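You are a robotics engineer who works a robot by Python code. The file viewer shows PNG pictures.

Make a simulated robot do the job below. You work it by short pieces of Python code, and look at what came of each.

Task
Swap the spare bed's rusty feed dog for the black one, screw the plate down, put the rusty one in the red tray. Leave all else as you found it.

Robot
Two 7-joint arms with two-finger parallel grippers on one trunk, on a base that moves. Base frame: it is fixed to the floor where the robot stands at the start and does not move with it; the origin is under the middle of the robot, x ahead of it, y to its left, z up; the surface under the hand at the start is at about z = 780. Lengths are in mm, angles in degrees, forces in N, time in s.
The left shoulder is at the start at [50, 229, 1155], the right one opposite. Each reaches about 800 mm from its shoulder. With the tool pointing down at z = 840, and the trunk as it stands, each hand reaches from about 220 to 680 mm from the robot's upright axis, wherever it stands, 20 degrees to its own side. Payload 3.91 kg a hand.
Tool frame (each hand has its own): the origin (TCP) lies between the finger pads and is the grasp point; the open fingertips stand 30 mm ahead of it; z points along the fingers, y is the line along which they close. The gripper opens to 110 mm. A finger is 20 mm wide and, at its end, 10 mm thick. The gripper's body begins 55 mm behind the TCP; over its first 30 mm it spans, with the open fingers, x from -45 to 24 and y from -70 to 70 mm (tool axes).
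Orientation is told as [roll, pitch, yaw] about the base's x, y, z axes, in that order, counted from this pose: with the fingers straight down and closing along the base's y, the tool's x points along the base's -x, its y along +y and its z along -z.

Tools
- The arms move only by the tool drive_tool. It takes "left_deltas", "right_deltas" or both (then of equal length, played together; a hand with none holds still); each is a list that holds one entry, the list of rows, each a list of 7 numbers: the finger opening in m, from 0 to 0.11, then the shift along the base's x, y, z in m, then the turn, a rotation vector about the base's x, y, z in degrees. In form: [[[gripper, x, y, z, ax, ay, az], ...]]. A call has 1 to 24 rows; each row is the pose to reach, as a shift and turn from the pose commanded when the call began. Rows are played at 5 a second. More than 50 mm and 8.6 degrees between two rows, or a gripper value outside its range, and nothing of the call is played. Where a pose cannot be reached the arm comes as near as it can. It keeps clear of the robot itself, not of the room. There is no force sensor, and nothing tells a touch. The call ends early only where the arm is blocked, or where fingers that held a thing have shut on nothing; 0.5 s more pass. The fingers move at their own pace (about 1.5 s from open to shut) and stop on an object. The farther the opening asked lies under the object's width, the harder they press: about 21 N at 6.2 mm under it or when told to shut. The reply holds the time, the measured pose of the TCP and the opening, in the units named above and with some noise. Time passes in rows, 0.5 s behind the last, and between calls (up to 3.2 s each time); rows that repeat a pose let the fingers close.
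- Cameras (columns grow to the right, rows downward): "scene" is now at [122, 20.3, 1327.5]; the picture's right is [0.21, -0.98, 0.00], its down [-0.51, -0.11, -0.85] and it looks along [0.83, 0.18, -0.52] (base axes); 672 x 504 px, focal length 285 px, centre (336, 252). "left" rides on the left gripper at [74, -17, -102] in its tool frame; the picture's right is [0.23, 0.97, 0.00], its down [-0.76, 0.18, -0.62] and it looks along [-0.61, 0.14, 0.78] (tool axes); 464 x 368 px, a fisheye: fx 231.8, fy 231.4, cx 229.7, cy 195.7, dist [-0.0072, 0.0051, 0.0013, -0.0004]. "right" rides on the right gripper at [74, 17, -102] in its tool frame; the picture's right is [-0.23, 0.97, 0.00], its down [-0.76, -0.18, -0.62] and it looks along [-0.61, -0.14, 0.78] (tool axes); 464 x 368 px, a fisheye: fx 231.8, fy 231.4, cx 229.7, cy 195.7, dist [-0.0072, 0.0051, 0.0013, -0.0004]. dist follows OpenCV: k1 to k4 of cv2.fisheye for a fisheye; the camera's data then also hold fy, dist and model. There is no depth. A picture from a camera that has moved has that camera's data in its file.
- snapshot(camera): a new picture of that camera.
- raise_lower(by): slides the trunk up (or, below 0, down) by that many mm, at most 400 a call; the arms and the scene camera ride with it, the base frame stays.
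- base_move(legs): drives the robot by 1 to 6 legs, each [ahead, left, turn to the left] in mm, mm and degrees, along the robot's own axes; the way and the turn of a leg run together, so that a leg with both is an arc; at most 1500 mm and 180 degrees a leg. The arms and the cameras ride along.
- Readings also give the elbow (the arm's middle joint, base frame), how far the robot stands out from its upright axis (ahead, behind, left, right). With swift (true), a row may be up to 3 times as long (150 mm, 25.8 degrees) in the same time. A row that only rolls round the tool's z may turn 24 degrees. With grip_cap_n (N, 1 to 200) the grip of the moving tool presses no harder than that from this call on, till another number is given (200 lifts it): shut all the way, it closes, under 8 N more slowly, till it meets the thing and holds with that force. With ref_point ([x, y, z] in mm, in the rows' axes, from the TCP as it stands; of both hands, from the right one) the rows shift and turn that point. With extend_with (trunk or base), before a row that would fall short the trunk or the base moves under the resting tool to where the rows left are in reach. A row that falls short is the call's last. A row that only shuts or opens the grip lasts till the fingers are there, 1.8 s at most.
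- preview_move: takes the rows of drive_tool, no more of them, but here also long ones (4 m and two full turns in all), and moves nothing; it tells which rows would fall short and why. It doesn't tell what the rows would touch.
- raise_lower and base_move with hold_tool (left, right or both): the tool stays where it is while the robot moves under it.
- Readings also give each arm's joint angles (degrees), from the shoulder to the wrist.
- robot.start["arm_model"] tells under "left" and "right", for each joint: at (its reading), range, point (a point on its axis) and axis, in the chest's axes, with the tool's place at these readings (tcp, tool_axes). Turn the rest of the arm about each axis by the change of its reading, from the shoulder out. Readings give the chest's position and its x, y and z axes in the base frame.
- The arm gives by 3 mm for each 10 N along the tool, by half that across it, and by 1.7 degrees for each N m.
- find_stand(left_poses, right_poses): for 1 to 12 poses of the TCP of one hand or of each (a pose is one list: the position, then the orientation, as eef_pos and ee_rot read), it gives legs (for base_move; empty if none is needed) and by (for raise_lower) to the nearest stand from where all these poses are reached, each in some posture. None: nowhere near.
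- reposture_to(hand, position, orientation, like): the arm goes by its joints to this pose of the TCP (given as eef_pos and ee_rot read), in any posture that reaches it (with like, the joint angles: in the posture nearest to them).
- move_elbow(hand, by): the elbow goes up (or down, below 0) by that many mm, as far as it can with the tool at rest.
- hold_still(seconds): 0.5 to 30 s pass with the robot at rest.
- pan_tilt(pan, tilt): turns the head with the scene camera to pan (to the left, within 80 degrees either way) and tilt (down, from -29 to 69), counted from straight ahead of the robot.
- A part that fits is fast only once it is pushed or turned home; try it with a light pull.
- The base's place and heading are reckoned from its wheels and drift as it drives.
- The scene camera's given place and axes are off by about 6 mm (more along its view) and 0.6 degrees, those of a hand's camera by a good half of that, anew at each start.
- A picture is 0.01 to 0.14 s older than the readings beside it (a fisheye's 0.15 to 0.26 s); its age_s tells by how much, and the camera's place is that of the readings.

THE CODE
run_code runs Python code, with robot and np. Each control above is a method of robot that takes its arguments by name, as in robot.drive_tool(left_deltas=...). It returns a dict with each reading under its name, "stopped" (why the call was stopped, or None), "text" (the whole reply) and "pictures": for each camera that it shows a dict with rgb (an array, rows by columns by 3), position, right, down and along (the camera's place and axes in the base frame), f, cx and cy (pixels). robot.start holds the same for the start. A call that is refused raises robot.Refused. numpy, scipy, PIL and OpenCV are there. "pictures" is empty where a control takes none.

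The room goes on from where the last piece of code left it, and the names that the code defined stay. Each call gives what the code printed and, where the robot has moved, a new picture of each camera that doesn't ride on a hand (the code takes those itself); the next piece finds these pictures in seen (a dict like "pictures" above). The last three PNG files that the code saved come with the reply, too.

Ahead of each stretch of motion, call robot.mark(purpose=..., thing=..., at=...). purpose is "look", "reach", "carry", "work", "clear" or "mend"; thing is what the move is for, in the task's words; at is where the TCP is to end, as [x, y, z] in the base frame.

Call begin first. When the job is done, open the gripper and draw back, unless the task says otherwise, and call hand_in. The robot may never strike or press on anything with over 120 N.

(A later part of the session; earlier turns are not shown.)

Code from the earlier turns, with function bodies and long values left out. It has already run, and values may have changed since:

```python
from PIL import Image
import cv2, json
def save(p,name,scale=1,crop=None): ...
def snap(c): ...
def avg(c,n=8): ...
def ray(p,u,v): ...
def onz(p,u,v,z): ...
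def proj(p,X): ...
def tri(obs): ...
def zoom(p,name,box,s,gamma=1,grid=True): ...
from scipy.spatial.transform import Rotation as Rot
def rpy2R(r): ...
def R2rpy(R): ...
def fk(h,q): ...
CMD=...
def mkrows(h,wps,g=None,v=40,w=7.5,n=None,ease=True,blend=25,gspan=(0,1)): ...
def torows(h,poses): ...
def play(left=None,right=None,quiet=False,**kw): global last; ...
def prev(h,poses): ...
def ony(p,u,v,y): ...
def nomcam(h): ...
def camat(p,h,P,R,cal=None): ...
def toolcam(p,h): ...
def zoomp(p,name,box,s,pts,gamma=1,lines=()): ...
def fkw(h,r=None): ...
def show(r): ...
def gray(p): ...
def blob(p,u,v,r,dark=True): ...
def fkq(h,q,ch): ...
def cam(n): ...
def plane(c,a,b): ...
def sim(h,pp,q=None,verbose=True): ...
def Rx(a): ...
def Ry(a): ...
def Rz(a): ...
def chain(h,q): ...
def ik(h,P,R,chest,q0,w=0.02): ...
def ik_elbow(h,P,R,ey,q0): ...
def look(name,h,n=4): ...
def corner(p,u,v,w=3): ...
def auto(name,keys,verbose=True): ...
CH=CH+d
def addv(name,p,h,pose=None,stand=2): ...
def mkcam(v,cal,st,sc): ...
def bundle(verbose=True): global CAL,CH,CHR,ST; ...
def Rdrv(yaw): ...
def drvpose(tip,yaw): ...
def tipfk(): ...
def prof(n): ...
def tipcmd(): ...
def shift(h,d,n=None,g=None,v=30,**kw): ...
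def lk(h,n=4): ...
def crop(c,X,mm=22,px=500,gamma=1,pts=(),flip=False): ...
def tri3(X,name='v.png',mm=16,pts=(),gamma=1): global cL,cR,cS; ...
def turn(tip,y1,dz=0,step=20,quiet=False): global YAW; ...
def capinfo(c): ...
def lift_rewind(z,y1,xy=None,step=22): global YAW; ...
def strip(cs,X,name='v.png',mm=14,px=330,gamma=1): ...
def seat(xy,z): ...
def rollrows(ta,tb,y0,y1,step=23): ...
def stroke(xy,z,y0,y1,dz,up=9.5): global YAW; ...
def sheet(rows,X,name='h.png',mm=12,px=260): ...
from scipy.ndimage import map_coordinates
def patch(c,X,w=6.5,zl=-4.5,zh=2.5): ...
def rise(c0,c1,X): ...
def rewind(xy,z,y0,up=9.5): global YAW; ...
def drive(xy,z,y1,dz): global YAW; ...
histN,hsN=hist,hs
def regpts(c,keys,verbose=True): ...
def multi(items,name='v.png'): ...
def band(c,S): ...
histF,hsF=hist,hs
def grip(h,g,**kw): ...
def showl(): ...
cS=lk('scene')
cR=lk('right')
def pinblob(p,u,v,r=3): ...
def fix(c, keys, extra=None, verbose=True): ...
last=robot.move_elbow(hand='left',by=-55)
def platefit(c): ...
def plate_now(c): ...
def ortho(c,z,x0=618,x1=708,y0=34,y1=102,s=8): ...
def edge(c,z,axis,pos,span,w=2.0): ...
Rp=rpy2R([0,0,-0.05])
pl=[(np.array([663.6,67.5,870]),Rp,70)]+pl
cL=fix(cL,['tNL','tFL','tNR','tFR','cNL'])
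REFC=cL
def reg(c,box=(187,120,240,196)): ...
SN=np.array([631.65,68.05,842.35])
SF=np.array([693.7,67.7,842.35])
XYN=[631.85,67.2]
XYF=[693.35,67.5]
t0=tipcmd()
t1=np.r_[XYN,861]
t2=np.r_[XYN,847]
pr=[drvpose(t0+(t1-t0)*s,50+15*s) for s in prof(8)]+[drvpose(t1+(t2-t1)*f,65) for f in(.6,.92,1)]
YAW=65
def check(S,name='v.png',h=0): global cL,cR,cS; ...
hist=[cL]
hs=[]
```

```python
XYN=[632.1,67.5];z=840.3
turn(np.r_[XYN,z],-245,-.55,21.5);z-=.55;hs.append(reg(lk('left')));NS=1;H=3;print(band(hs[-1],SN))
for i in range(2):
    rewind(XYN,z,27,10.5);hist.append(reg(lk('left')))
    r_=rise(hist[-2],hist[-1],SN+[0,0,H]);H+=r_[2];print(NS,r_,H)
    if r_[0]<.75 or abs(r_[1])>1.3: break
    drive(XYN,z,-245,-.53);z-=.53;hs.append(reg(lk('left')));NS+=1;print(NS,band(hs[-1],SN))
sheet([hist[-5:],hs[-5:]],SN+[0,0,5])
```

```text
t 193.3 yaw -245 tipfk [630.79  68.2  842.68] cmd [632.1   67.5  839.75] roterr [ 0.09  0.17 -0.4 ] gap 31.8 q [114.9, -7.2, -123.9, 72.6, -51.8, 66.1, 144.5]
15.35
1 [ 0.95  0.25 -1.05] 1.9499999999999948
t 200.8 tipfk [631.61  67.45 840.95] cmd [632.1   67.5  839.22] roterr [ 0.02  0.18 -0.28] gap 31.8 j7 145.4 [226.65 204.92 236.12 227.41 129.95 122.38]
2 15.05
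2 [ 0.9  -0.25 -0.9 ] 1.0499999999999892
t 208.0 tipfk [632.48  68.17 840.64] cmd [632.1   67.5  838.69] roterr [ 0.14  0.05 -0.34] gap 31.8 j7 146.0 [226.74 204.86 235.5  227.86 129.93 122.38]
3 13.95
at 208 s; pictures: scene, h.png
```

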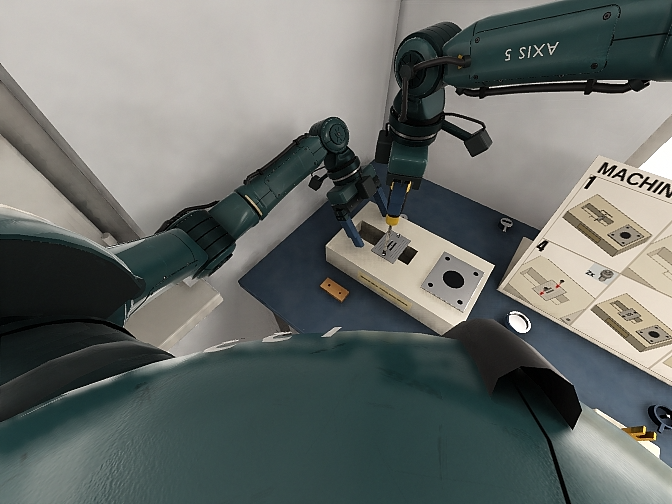

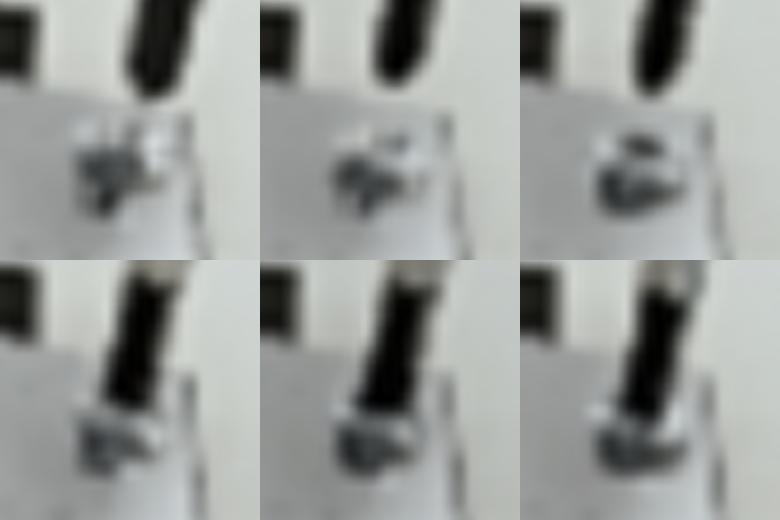

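```python
def holepos(c):
    a=np.asarray(c['rgb'],float);g=a[...,:2].mean(2)
    us=np.arange(203,236,.05);pr=np.mean([map_coordinates(g,[v-(us-219)*.17,us],order=1) for v in(181.5,182.5,183.5)],0)
    t=(pr.min()+np.percentile(pr,75))/2;m=us[pr<t];m=m[(m>206)&(m<233)];return round(float(m.mean()),2)
def state():
    c=lk('right',2);l=reg(lk('left',3));e=Rot.from_matrix(fkw('right')[1]@CMD['right'][1].T).as_rotvec(degrees=True)
    print('  yaw',YAW,'lag',e,'gap',last['right_finger_gap'],'hole',holepos(c),'band',band(l,SCUR),'tipfk',tipfk(),'cmd z %.1f'%tipcmd()[2],'cap',capinfo(c)[[0,1,3,4]])
    hs.append(l);return e[2],holepos(c)
SCUR=SN;state()
rewind(XYN,z,27,10.5);hist.append(reg(lk('left')));drive(XYN,z-.3,-245,-.53);z-=.83;lag,h0=state()
if lag<.5:
    rewind(XYN,z,27,10.5);hist.append(reg(lk('left')));drive(XYN,z,-100,-.25);z-=.25;state()
sheet([hist[-4:]+[cam('L10')],hs[-5:]],SN+[0,0,5])
```

```text
yaw -245 lag [ 0.14  0.05 -0.34] gap 31.8 hole 219.18 band 14.0 tipfk [632.48  68.17 840.64] cmd z 838.7 cap [226.73 204.86 227.83 129.93]
t 215.0 tipfk [631.15  68.47 839.97] cmd [632.1   67.5  837.86] roterr [ 0.13  0.19 -0.06] gap 31.8 j7 146.8 [226.72 204.83 235.5  227.57 129.97 122.38]
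  yaw -245 lag [ 0.13  0.19 -0.06] gap 31.8 hole 219.15 band 13.6 tipfk [631.15  68.47 839.97] cmd z 837.9 cap [226.71 204.82 227.56 129.96]
t 220.8 tipfk [632.26  67.44 839.  ] cmd [632.1   67.5  837.61] roterr [ 0.03 -0.17 -0.31] gap 31.8 j7 6.8 [225.44 205.32 237.   227.63 129.75 122.88]
  yaw -100 lag [ 0.03 -0.17 -0.31] gap 31.8 hole 219.13 band 13.6 tipfk [632.26  67.44 839.  ] cmd z 837.6 cap [225.41 205.33 227.64 129.74]
at 221 s; pictures: scene, h.png
```

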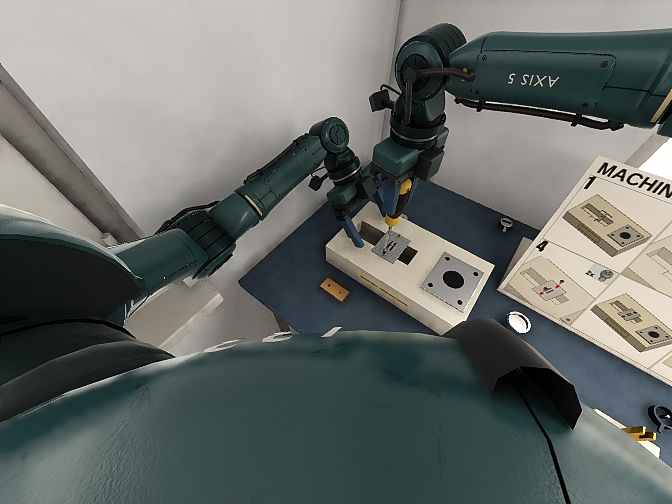

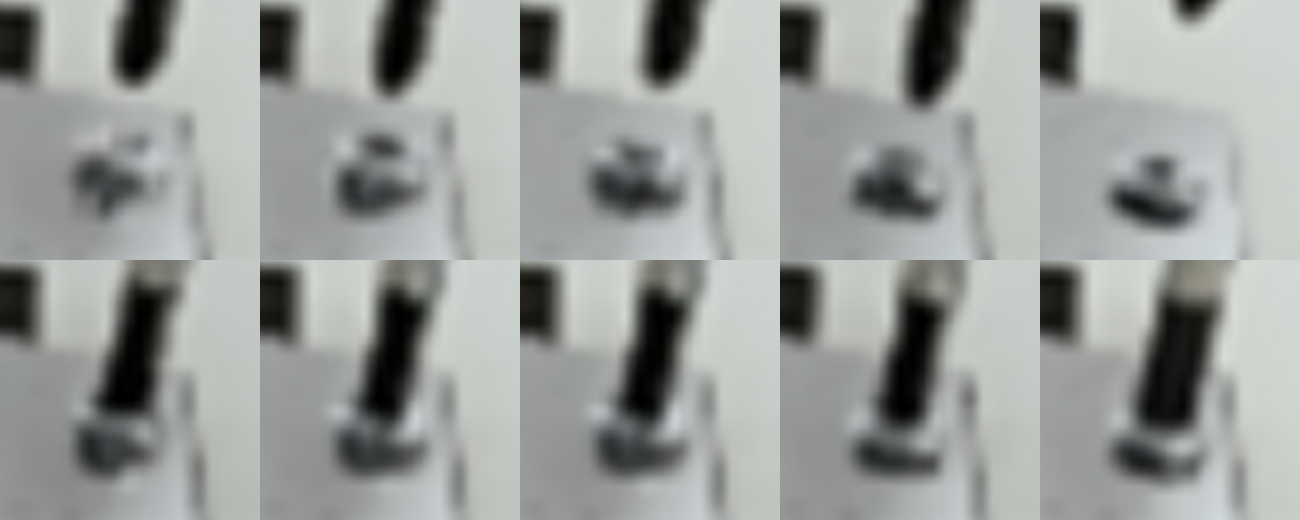

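```python
def step(xy,z,d):
    global YAW
    n=int(np.ceil(abs(d)/14));t0=tipcmd();t1=np.r_[xy,z]
    play(right=[drvpose(t0+(t1-t0)*(i+1)/n,YAW+d*(i+1)/n) for i in range(n)],quiet=True);YAW+=d
    return state()
def tight(lag,h): return lag>0.5 or abs(h-219.15)>0.6 or last['right_finger_gap']>32.05
z=836.4
while YAW>-245:
    lag,h=step(XYN,z,-38)
    if tight(lag,h): break
sheet([hs[-5:]],SN+[0,0,5])
```

```text
yaw -138 lag [ 0.04 -0.11 -0.08] gap 31.8 hole 219.1 band 13.45 tipfk [631.6   67.07 838.32] cmd z 836.4 cap [226.81 205.37 229.14 129.48]
  yaw -176 lag [0.07 0.03 0.02] gap 31.8 hole 219.03 band 13.2 tipfk [631.35  67.86 839.06] cmd z 836.4 cap [226.92 204.23 228.76 129.65]
  yaw -214 lag [ 0.06  0.06 -0.03] gap 31.8 hole 219.7 band 13.05 tipfk [631.77  67.95 839.7 ] cmd z 836.4 cap [226.98 204.53 227.98 129.78]
  yaw -252 lag [ 0.21  0.05 -0.33] gap 31.8 hole 219.05 band 12.95 tipfk [631.76  68.02 839.54] cmd z 836.4 cap [226.4  204.96 226.96 129.71]
at 225 s; pictures: scene, h.png
```

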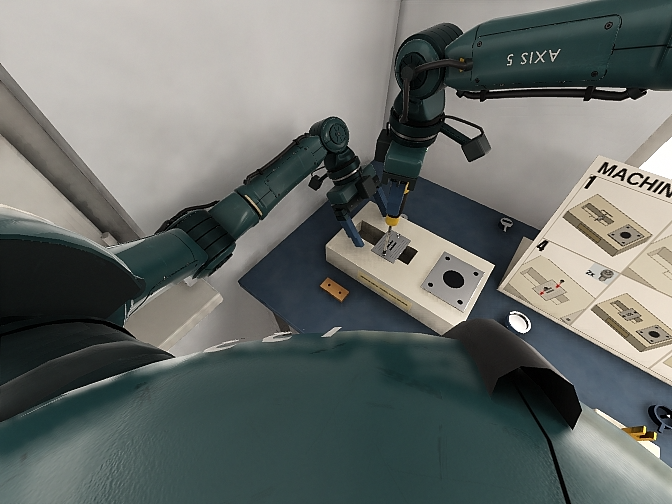

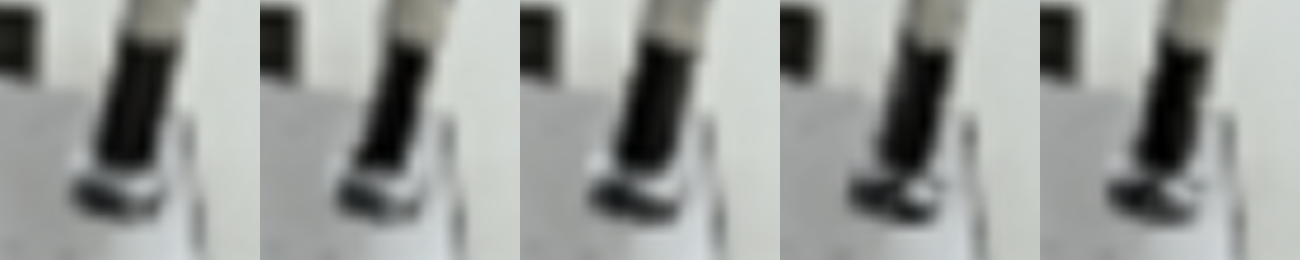

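```python
rewind(XYN,z,20,11);hist.append(reg(lk('left')));seat(XYN,836.2);z=836.2;state()
while YAW>-180:
    lag,h=step(XYN,z,-34)
    if tight(lag,h): break
sheet([hist[-2:]+[cam('L10')],hs[-5:]],SN+[0,0,5])
```

```text
seat tipfk [632.88  68.45 839.81] cmd [632.1  67.5 836.2]
  yaw 20 lag [ 0.33 -0.09 -0.32] gap 31.8 hole 218.3 band 13.05 tipfk [632.88  68.45 839.81] cmd z 836.2 cap [225.64 204.6  227.15 129.58]
  yaw -14 lag [ 0.12 -0.29  0.45] gap 31.8 hole 218.93 band 13.05 tipfk [632.04  68.13 839.6 ] cmd z 836.2 cap [226.31 204.63 225.94 129.78]
  yaw -48 lag [-0.07 -0.31  0.55] gap 31.8 hole 218.8 band 12.9 tipfk [632.65  67.72 838.68] cmd z 836.2 cap [225.39 204.32 226.53 129.73]
at 231 s; pictures: scene, h.png
```

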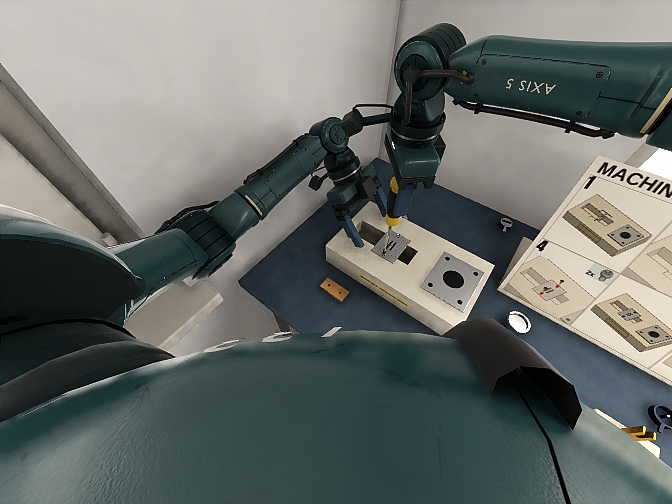

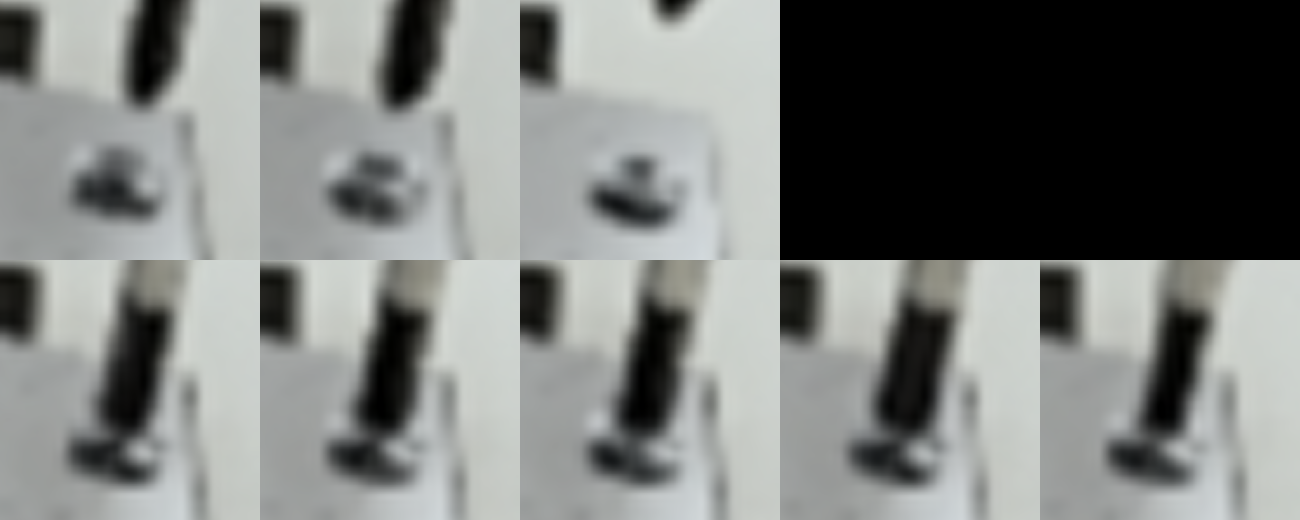

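```python
play(right=[drvpose(np.r_[XYN,zz],YAW+1.0) for zz in(843,851,852)],quiet=True);YAW+=1
hist.append(reg(lk('left',8)));print([h['d'] for h in hist[-3:]])
sheet([hist[-3:]+[cam('L10')]],SN+[0,0,0],mm=8,px=320)
```

```text
[array([ 0.13, -0.15]), array([ 0.13, -0.18]), array([ 0.22, -0.23])]
at 232 s; pictures: scene, h.png
```

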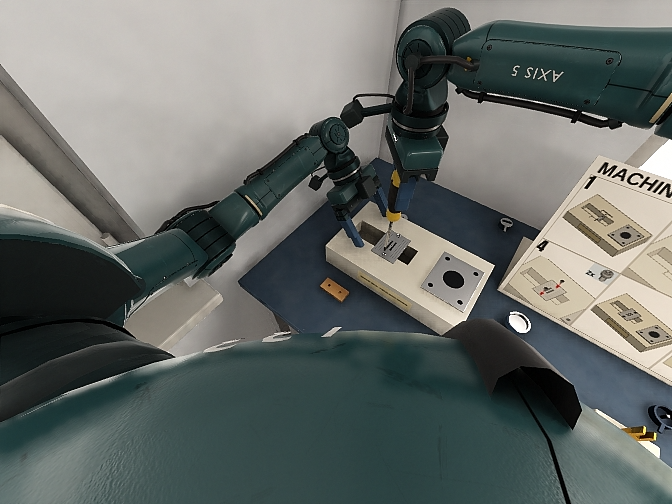

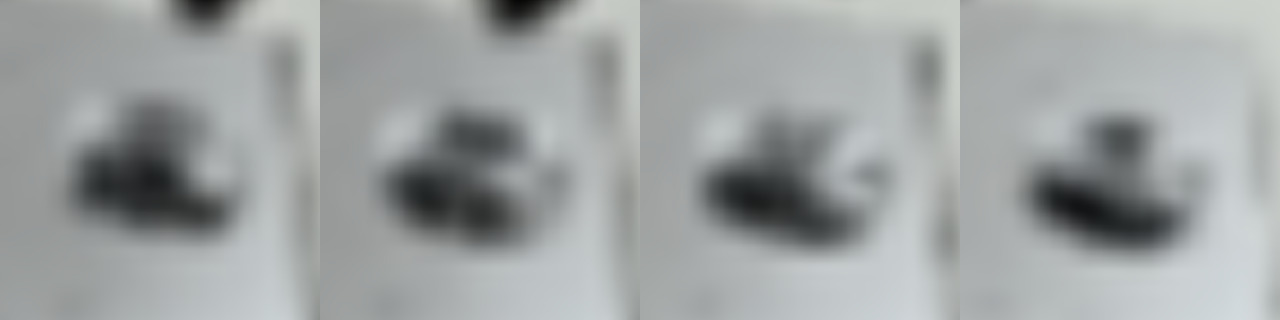

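```python
z=835.5;seat(XYN,z);state()
for i in range(3):
    lag,h=step(XYN,z,-28)
    if lag>1.1 or abs(h-219.0)>1.1 or last['right_finger_gap']>32.05: break
sheet([hs[-5:]],SN+[0,0,2],mm=8)
```

```text
seat tipfk [632.8   68.09 838.63] cmd [632.1  67.5 835.5]
  yaw -47 lag [-0.18 -0.32  0.09] gap 31.8 hole 218.78 band 13.0 tipfk [632.8   68.09 838.63] cmd z 835.5 cap [225.39 204.3  226.46 129.79]
  yaw -75 lag [-0.07 -0.11  0.76] gap 31.8 hole 218.95 band 12.75 tipfk [632.14  68.24 839.07] cmd z 835.5 cap [225.12 204.67 227.6  129.54]
  yaw -103 lag [ 0.07 -0.48  1.54] gap 31.8 hole 218.9 band 12.9 tipfk [631.83  67.85 838.63] cmd z 835.5 cap [225.3  205.05 227.55 129.98]
at 235 s; pictures: scene, h.png
```

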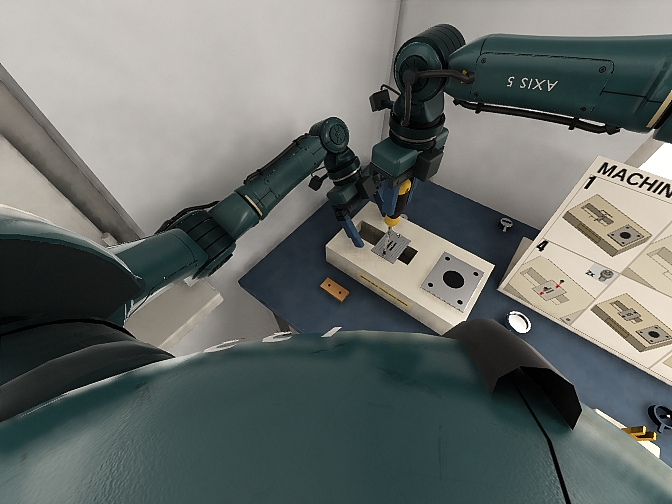

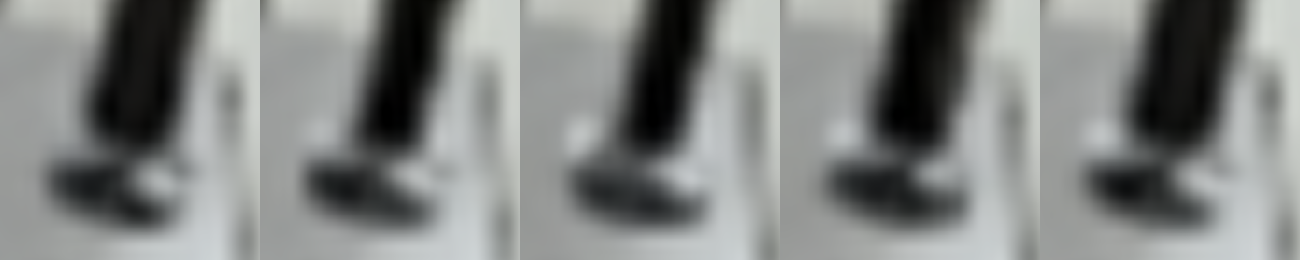

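```python
step(XYN,z,-3);print(last['right_joint angles'])
```

```text
yaw -106 lag [ 0.06 -0.3   1.68] gap 31.8 hole 218.83 band 13.0 tipfk [632.17  68.07 838.55] cmd z 835.5 cap [225.66 205.25 227.63 129.81]
[100.5, -0.8, -103.5, 73.3, -76.0, 80.4, 11.3]
at 235 s; pictures: scene
```

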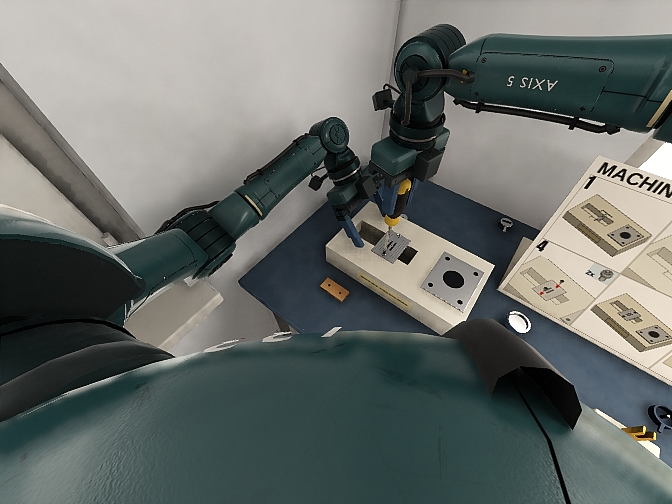

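```python
prevlag=1.68
for i in range(3):
    lag,h=step(XYN,z,-8)
    if lag>2.4 or lag<prevlag-.4 or abs(h-218.9)>.8 or last['right_finger_gap']>32.05: break
    prevlag=lag
sheet([hs[-5:]],SN+[0,0,2],mm=8)
```

```text
yaw -114 lag [-0.21 -0.13  1.72] gap 31.8 hole 218.58 band 12.95 tipfk [631.62  67.41 838.25] cmd z 835.5 cap [225.94 205.23 228.09 129.77]
  yaw -122 lag [-0.14 -0.17  1.67] gap 31.7 hole 218.3 band 12.9 tipfk [631.96  67.47 838.3 ] cmd z 835.5 cap [226.28 205.15 228.99 129.95]
  yaw -130 lag [-0.12 -0.22  1.43] gap 32.6 hole 215.65 band 12.9 tipfk [632.61  67.68 838.13] cmd z 835.5 cap [226.84 206.09 229.1  130.36]
at 237 s; pictures: scene, h.png
```

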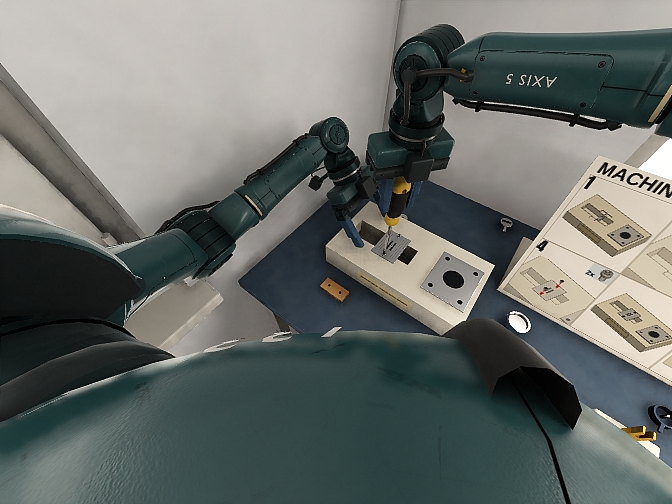

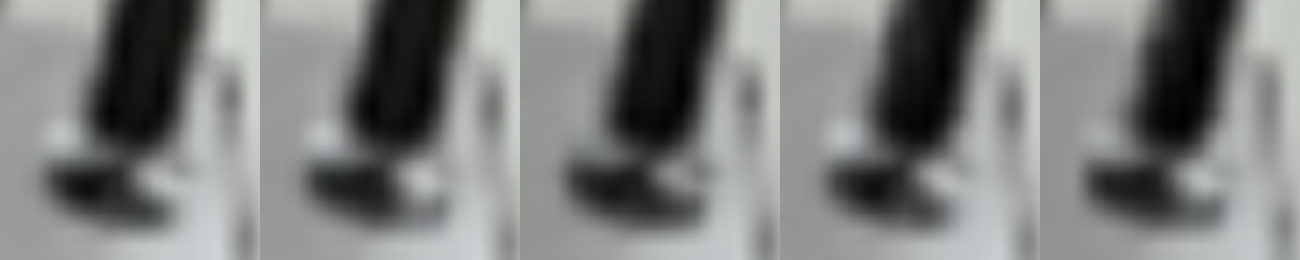

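```python
step(XYN,836.5,8)
robot.mark(purpose='reach',thing='far screw of the plate',at=drvpose(np.r_[XYF,847],50)[0].tolist())
ta=np.r_[XYN,853];tb=np.r_[XYF,853]
pr=[drvpose(np.r_[XYN,845],YAW),drvpose(ta,YAW)]+rollrows(ta,tb,YAW,50)
try: torows('right',pr);r=robot.preview_move(right_deltas=torows('right',pr));print(r['text'])
except Exception as e: print(e)
```

```text
yaw -122 lag [ 0.08 -0.19  0.02] gap 32.9 hole 215.58 band 13.05 tipfk [632.77  67.9  838.45] cmd z 836.5 cap [226.76 206.3  229.09 130.27]
every row is in reach
at 238 s; pictures: scene
```

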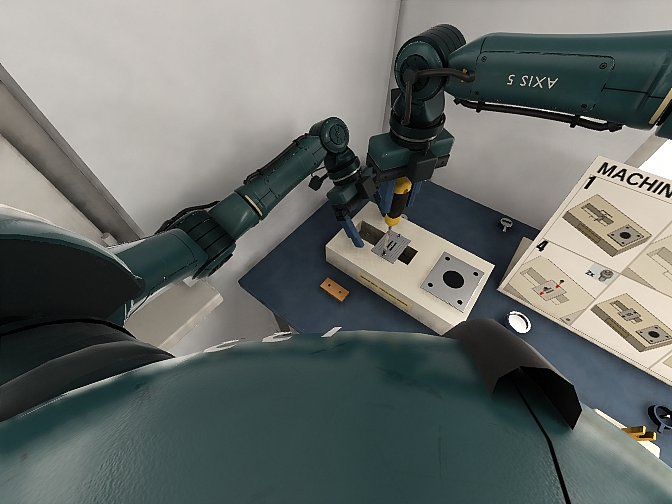

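```python
histN2,hsN2=hist,hs
pr=pr+[drvpose(np.r_[XYF,zz],50) for zz in(849,847.3,847)]
play(right=pr,quiet=True);YAW=50;print(tipfk(),tipcmd(),last['right_finger_gap'])
check(SF,h=3);print(holepos(cR),capinfo(cR))
sheet([[histN2[-1],cL,cam('L10')]],SN,mm=8,px=320)
```

```text
Traceback (most recent call last):
  File "code92", line 4, in <module>
    play(right=pr,quiet=True);YAW=50;print(tipfk(),tipcmd(),last['right_finger_gap'])
    ~~~~^^^^^^^^^^^^^^^^^^^^^
  File "code5", line 37, in play
    r=robot.drive_tool(**{h+'_deltas':torows(h,p[i:i+24]) for h,p in d.items()},**kw); last=r
Refused: row 3 steps farther than a row can; nothing moved
at 238 s; pictures: scene
```

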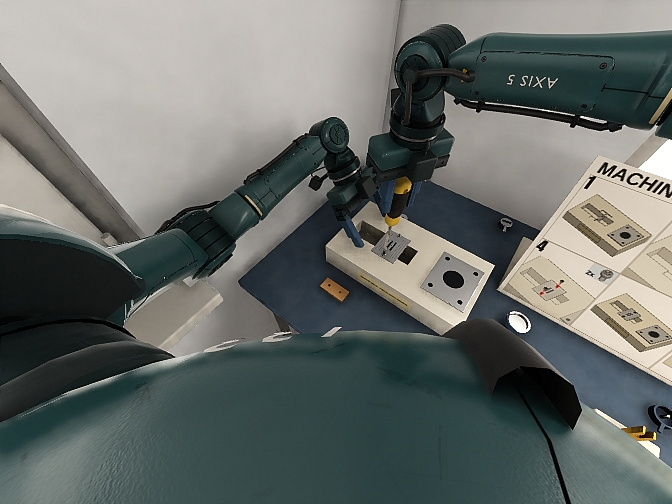

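```python
pr=[drvpose(np.r_[XYN,845],YAW),drvpose(ta,YAW)]+[drvpose(ta+(tb-ta)*f,YAW+8*(i+1)) for i,f in enumerate((.25,.7,1))]+rollrows(tb,tb,YAW+24,50)+[drvpose(np.r_[XYF,zz],50) for zz in(849,847.3,847)]
play(right=pr,quiet=True);YAW=50;print(tipfk(),tipcmd(),last['right_finger_gap'])
check(SF,h=3);print(holepos(cR),capinfo(cR))
sheet([[histN2[-1],cL,cam('L10')]],SN,mm=8,px=320)
```

```text
[692.19  67.1  846.31] [693.35  67.5  847.  ] 32.9
box (232, 173) s 14 x0 0
box (212, 87) s 14 x0 448
box (385, 219) s 16 x0 896
215.48 [226.17 205.61 236.88 227.81 130.46 122.12]
at 241 s; pictures: scene, v.png, h.png
```

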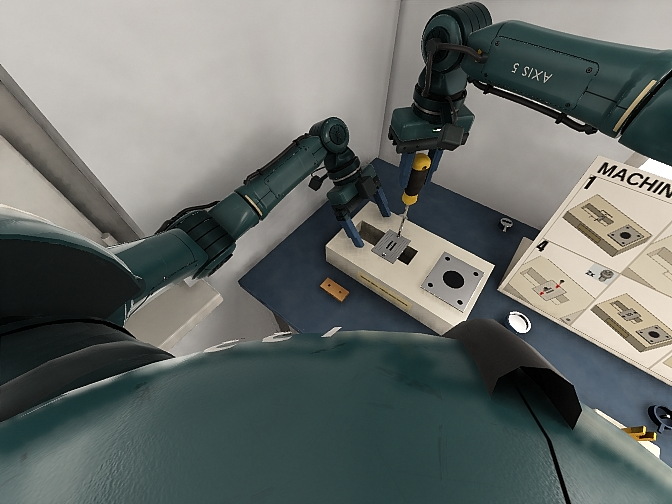

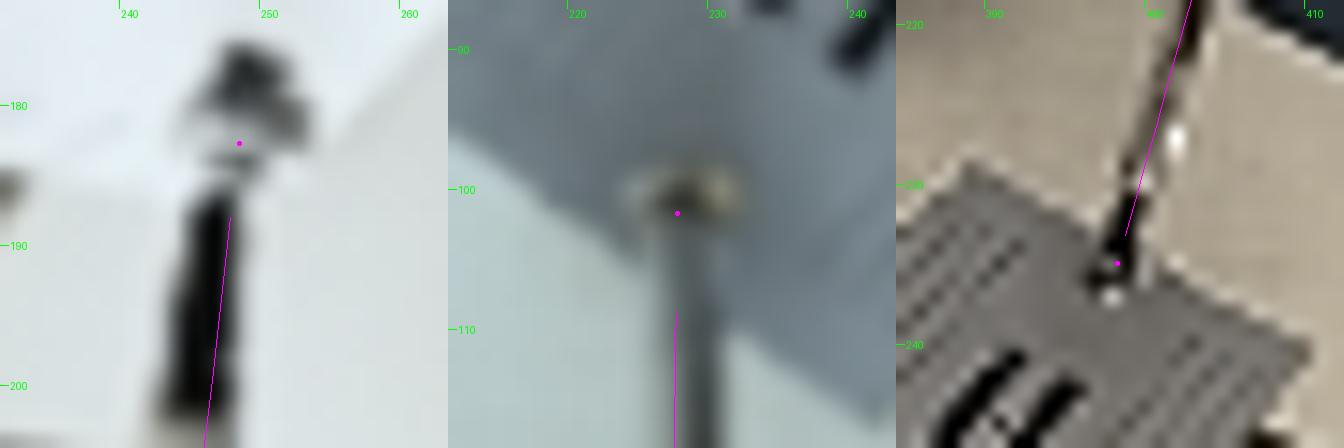

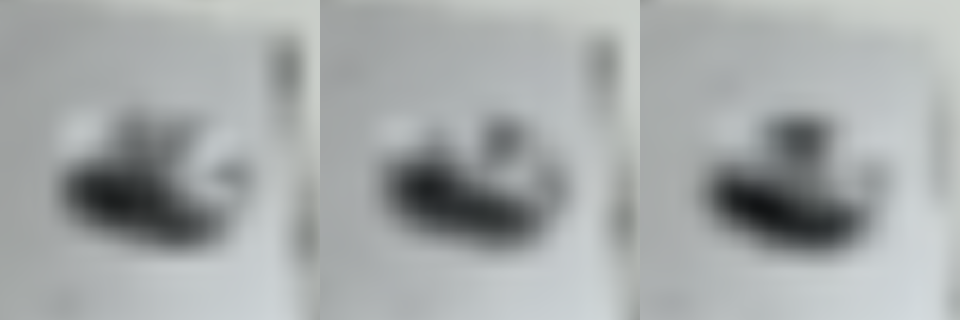

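```python
hist=[cL];hs=[];SCUR=SF
robot.mark(purpose='work',thing='far screw of the plate',at=drvpose(np.r_[XYF,836],50)[0].tolist())
seat([693.9,67.6],840.3);check(SF,h=3);b=band(cL,SF);print(b)
if b<17.0 and abs(tipfk()[0]-693.4)<1.1:
    XYF=[693.6,67.6];z=840.0
    turn(np.r_[XYF,z],-260,-.55,21.5);z-=.55;state()
    sheet([hist+[cL]+hs],SF+[0,0,5])
```

```text
seat tipfk [693.63  68.35 842.43] cmd [693.9  67.6 840.3]
box (232, 173) s 14 x0 0
box (213, 86) s 14 x0 448
box (385, 219) s 16 x0 896
17.55
at 242 s; pictures: scene, v.png
```

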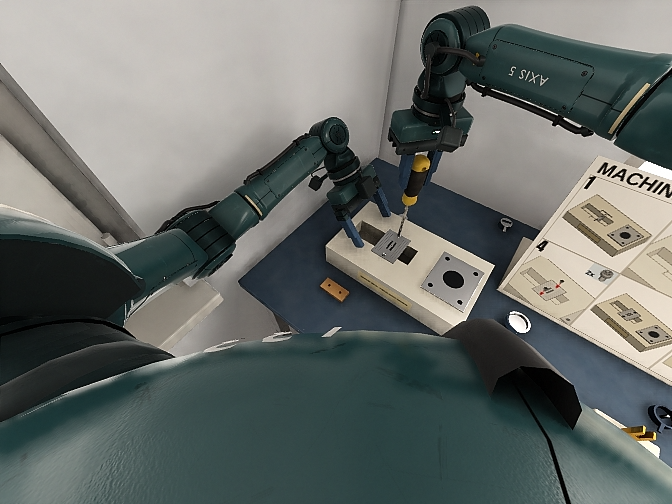

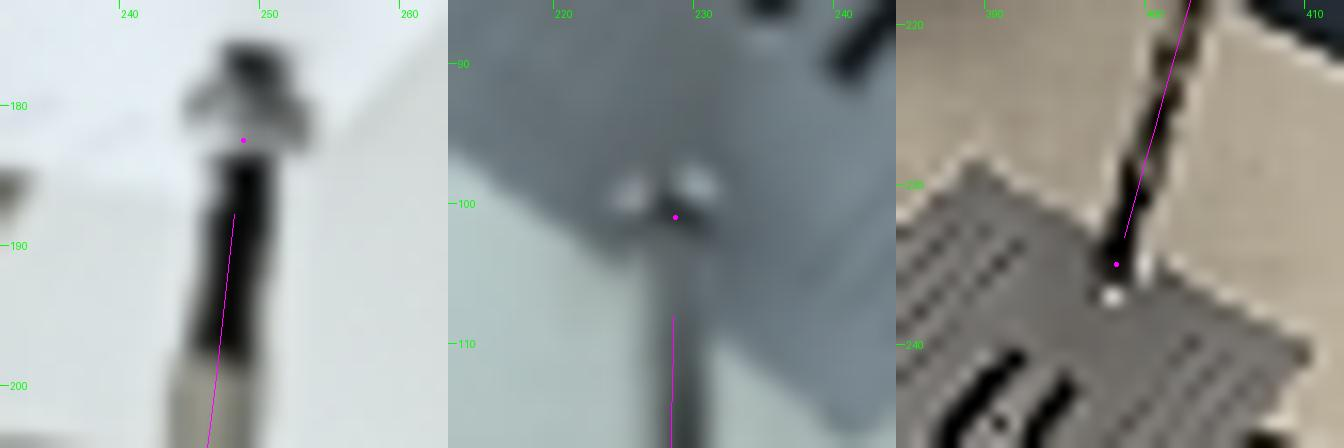

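```python
XYF=[693.6,67.6];z=839.8
turn(np.r_[XYF,z],-260,-.55,21.5);z-=.55;state()
sheet([hist+[cL]+hs],SF+[0,0,5])
```

```text
t 245.8 yaw -260 tipfk [693.23  67.42 840.59] cmd [693.6   67.6  839.25] roterr [ 0.16  0.18 -0.39] gap 32.9 q [103.7, -5.4, -114.1, 56.6, -63.8, 77.0, 151.8]
  yaw -260 lag [ 0.16  0.18 -0.39] gap 32.9 hole 215.8 band 15.65 tipfk [693.23  67.42 840.59] cmd z 839.2 cap [226.56 205.62 228.29 130.41]
at 246 s; pictures: scene, h.png
```

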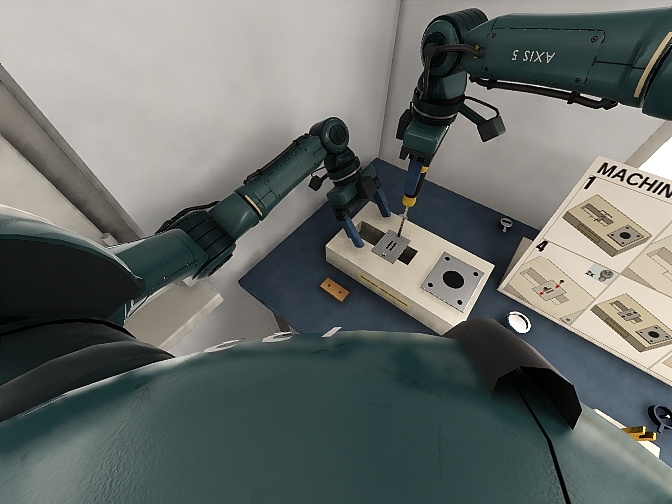

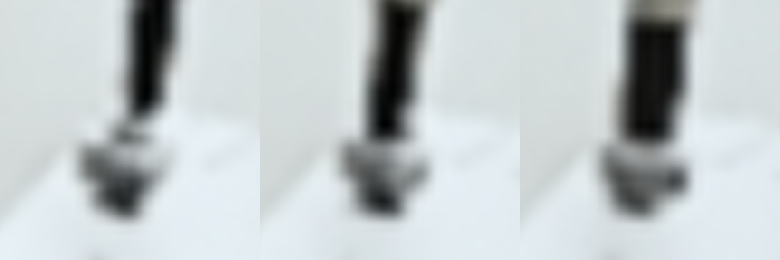

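```python
for i in range(4):
    rewind(XYF,z,13,11);hist.append(reg(lk('left')))
    drive(XYF,z-.25,-260 if i<3 else -190,-.53);z-=.78;lag,h=state()
    if lag>.4 or last['right_finger_gap']>33.1 or band(hs[-1],SF)>16.2-.5*(i+1): break
sheet([hist[-4:]+[cam('L10')],hs[-5:]],SF+[0,0,5])
```

```text
t 253.0 tipfk [693.68  67.35 840.65] cmd [693.6   67.6  838.47] roterr [-0.07  0.04  0.16] gap 32.9 j7 151.7 [226.7  205.57 236.88 228.55 130.39 122.25]
  yaw -260 lag [-0.07  0.04  0.16] gap 32.9 hole 215.85 band 15.35 tipfk [693.68  67.35 840.65] cmd z 838.5 cap [226.68 205.57 228.55 130.4 ]
t 260.0 tipfk [693.68  67.97 839.76] cmd [693.6   67.6  837.69] roterr [ 0.21 -0.18  0.07] gap 32.9 j7 152.3 [226.67 205.6  237.   228.39 130.29 122.25]
  yaw -260 lag [ 0.21 -0.18  0.07] gap 32.9 hole 215.85 band 14.65 tipfk [693.68  67.97 839.76] cmd z 837.7 cap [226.68 205.6  228.36 130.28]
t 267.3 tipfk [693.69  67.71 839.9 ] cmd [693.6   67.6  836.91] roterr [0.14 0.09 0.24] gap 32.9 j7 152.2 [226.6  205.54 236.62 228.26 130.21 122.12]
  yaw -260 lag [0.14 0.09 0.24] gap 32.9 hole 215.85 band 14.25 tipfk [693.69  67.71 839.9 ] cmd z 836.9 cap [226.6  205.53 228.27 130.22]
t 273.9 tipfk [693.03  67.64 838.45] cmd [693.6   67.6  836.13] roterr [-0.32 -0.19  0.1 ] gap 32.3 j7 83.9 [227.16 205.15 235.   228.9  130.05 121.5 ]
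  yaw -190 lag [-0.32 -0.19  0.1 ] gap 32.3 hole 215.95 band 13.45 tipfk [693.03  67.64 838.45] cmd z 836.1 cap [227.14 205.15 228.89 130.05]
at 274 s; pictures: scene, h.png
```

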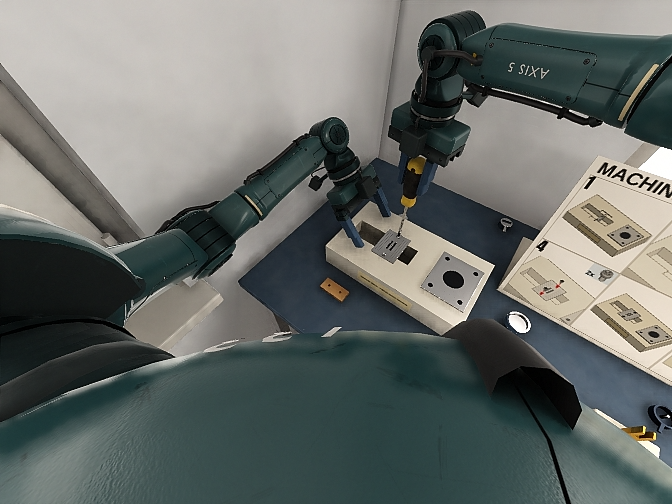

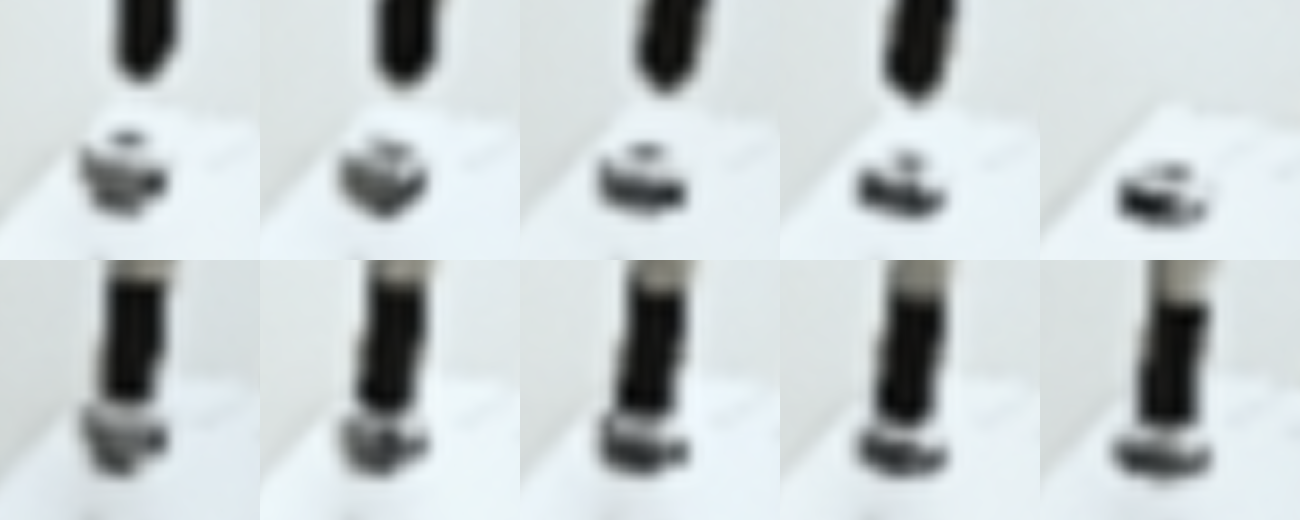

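```python
z=835.8;lag=0
for d in (-40,-30):
    lag,h=step(XYF,z,d)
    if lag>.9 or abs(h-215.9)>1.1: break
if lag<=.9 and abs(h-215.9)<=1.1:
    rewind(XYF,z,13,11.5);hist.append(reg(lk('left')));z=835.3;seat(XYF,z)
    while YAW>-200:
        lag,h=step(XYF,z,-32 if lag<.6 else -20)
        if lag>1.15 or abs(h-215.9)>1.3 or last['right_finger_gap']>33.2: break
sheet([hist[-2:]+[cam('L10')],hs[-5:]],SF+[0,0,5])
```

```text
yaw -230 lag [-0.03 -0.2   0.09] gap 32.3 hole 215.98 band 13.3 tipfk [694.07  67.9  838.91] cmd z 835.8 cap [227.34 205.56 228.35 130.56]
  yaw -260 lag [ 0.22 -0.27  0.18] gap 32.5 hole 215.85 band 13.55 tipfk [692.79  68.63 838.27] cmd z 835.8 cap [226.56 205.57 228.36 130.18]
seat tipfk [693.79  67.8  838.23] cmd [693.6  67.6 835.3]
  yaw -19 lag [-0.05 -0.32  0.46] gap 32.5 hole 215.48 band 13.2 tipfk [694.25  68.18 838.6 ] cmd z 835.3 cap [226.27 205.33 226.62 130.03]
  yaw -51 lag [ 0.1  -0.13  0.3 ] gap 32.5 hole 215.5 band 13.5 tipfk [693.8   67.95 840.87] cmd z 835.3 cap [225.47 204.99 226.31 130.  ]
  yaw -83 lag [ 0.04 -0.19  0.62] gap 32.5 hole 215.6 band 13.55 tipfk [694.57  67.33 840.92] cmd z 835.3 cap [225.39 205.41 226.3  130.06]
  yaw -103 lag [-0.32 -0.12  1.18] gap 32.5 hole 215.98 band 13.25 tipfk [693.63  67.58 840.62] cmd z 835.3 cap [225.85 205.89 227.23 130.17]
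at 284 s; pictures: scene, h.png
```

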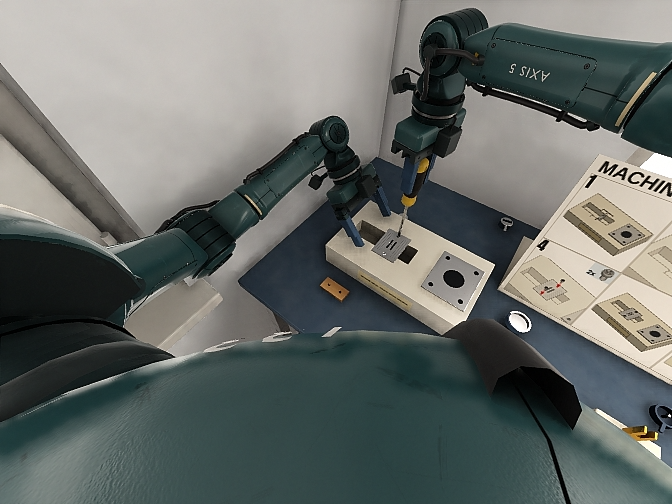

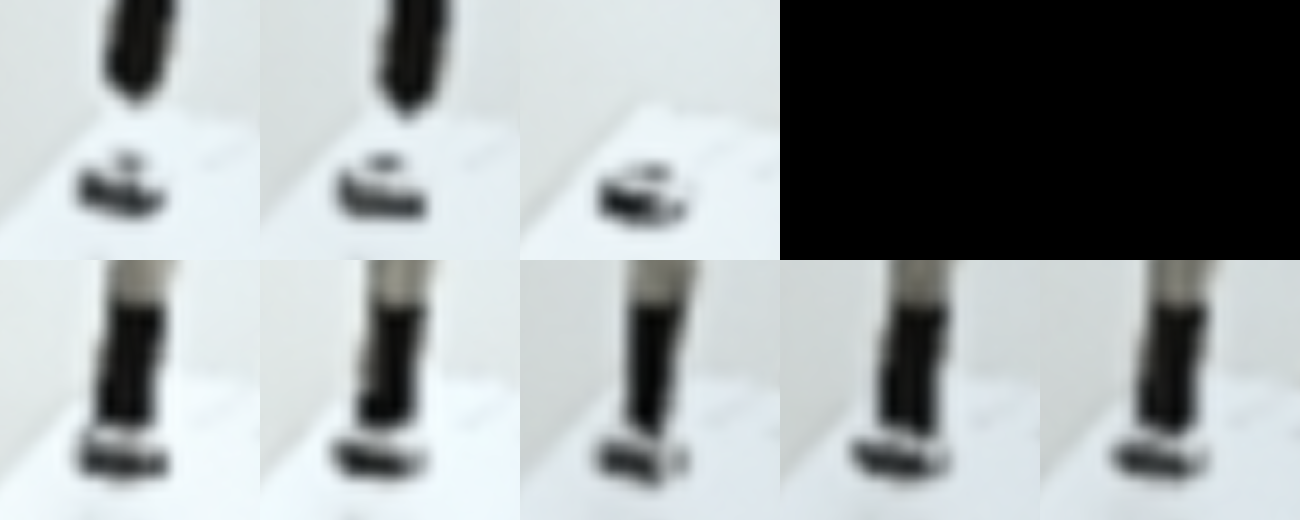

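```python
print(last['chest position'],last['trunk travel left (down, up)'],last['right_eef_pos'],CMD['right'][0],hs[-1]['d'])
for i in range(6):
    lag,h=step(XYF,z,-10 if lag<1.4 else -7)
    if lag>2.4 or abs(h-215.9)>1.2 or last['right_finger_gap']>33.0: break
sheet([hs[-5:]],SF+[0,0,2],mm=8)
```

```text
[198.5, -122.9, 1198.1] [-422.0, 81.0] [694.4, 64.4, 1016.9] [ 692.94   66.09 1013.51] [ 0.46 -0.18]
  yaw -113 lag [ 0.   -0.2   1.11] gap 32.5 hole 215.85 band 13.1 tipfk [694.01  67.35 840.37] cmd z 835.3 cap [226.24 206.1  228.06 129.92]
  yaw -123 lag [ 0.08 -0.37  1.43] gap 32.5 hole 215.78 band 13.4 tipfk [693.92  68.07 841.2 ] cmd z 835.3 cap [226.36 205.97 229.86 130.24]
  yaw -130 lag [-0.   -0.11  1.47] gap 32.5 hole 215.7 band 13.25 tipfk [692.73  67.68 840.47] cmd z 835.3 cap [226.56 205.98 229.81 130.05]
  yaw -137 lag [ 0.1  -0.36  1.51] gap 32.5 hole 215.75 band 13.1 tipfk [694.03  67.37 840.47] cmd z 835.3 cap [226.6  206.04 230.09 130.29]
  yaw -144 lag [-0.15 -0.17  1.24] gap 32.9 hole 214.63 band 13.4 tipfk [694.26  66.87 840.66] cmd z 835.3 cap [226.63 206.81 230.45 130.84]
at 287 s; pictures: scene, h.png
```

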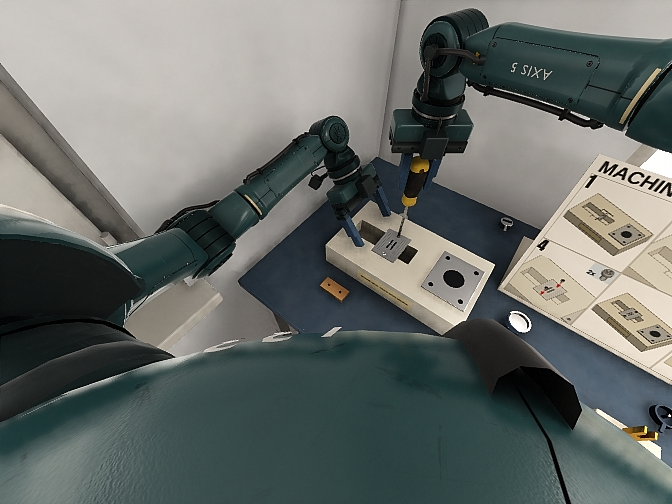

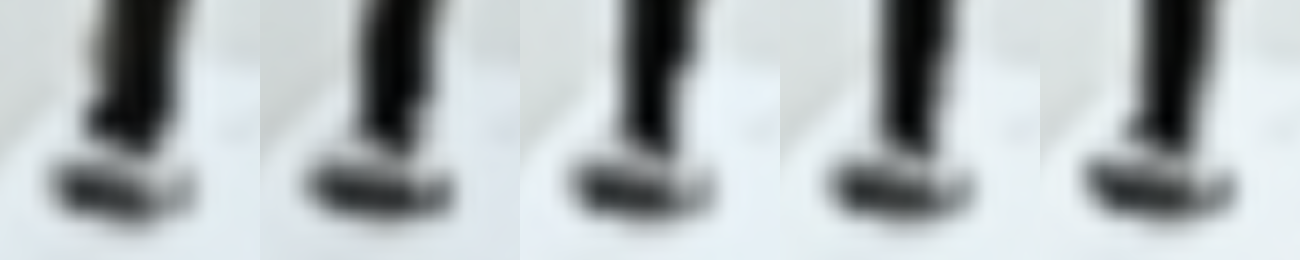

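```python
CH=CH+[0,0,-2.8]
robot.mark(purpose='clear',thing='far screw of the plate',at=drvpose(np.r_[XYF,865],YAW)[0].tolist())
play(right=[drvpose(np.r_[XYF,837],YAW+3),drvpose(np.r_[XYF,846],YAW+3),drvpose(np.r_[XYF,865],YAW+3)]);YAW+=3
cL=reg(lk('left',8))
Image.fromarray(np.vstack([np.hstack([crop(c,S,8,320,flip=True) for c in(cam('L10'),cL,REFC)]) for S in(SN,SF)])).save('h.png')
zoom(cL,'l.png',(155,135,275,205),10)
```

```text
t 288.0 stopped: None | chest [198.8, -122.8, 1198.1] [-422.0, 81.0]
  l cmd [667.3 133.  877. ] [  0.   -35.   -89.93] gap 100.4 | meas-cmd [ 0.3 -1.8  0. ] fk-cmd [-1.11 -0.31 -0.55] [-0.2   0.1   0.03] 
     q [43.2, 19.5, -31.7, 69.0, 70.4, -95.5, -79.8] elb [369.5, 257.0, 995.4]
  r cmd [ 692.15   66.82 1043.21] [  -0.08   -0.28 -141.  ] gap 32.9 | meas-cmd [-1.45 -1.32 -0.41] fk-cmd [-2.47 -0.04 -0.74] [-0.21 -0.15  0.06] 
     q [99.8, -3.2, -100.4, 57.2, -75.8, 86.6, 35.3] elb [589.1, -217.0, 1248.5]
at 288 s; pictures: scene, h.png, l.png
```

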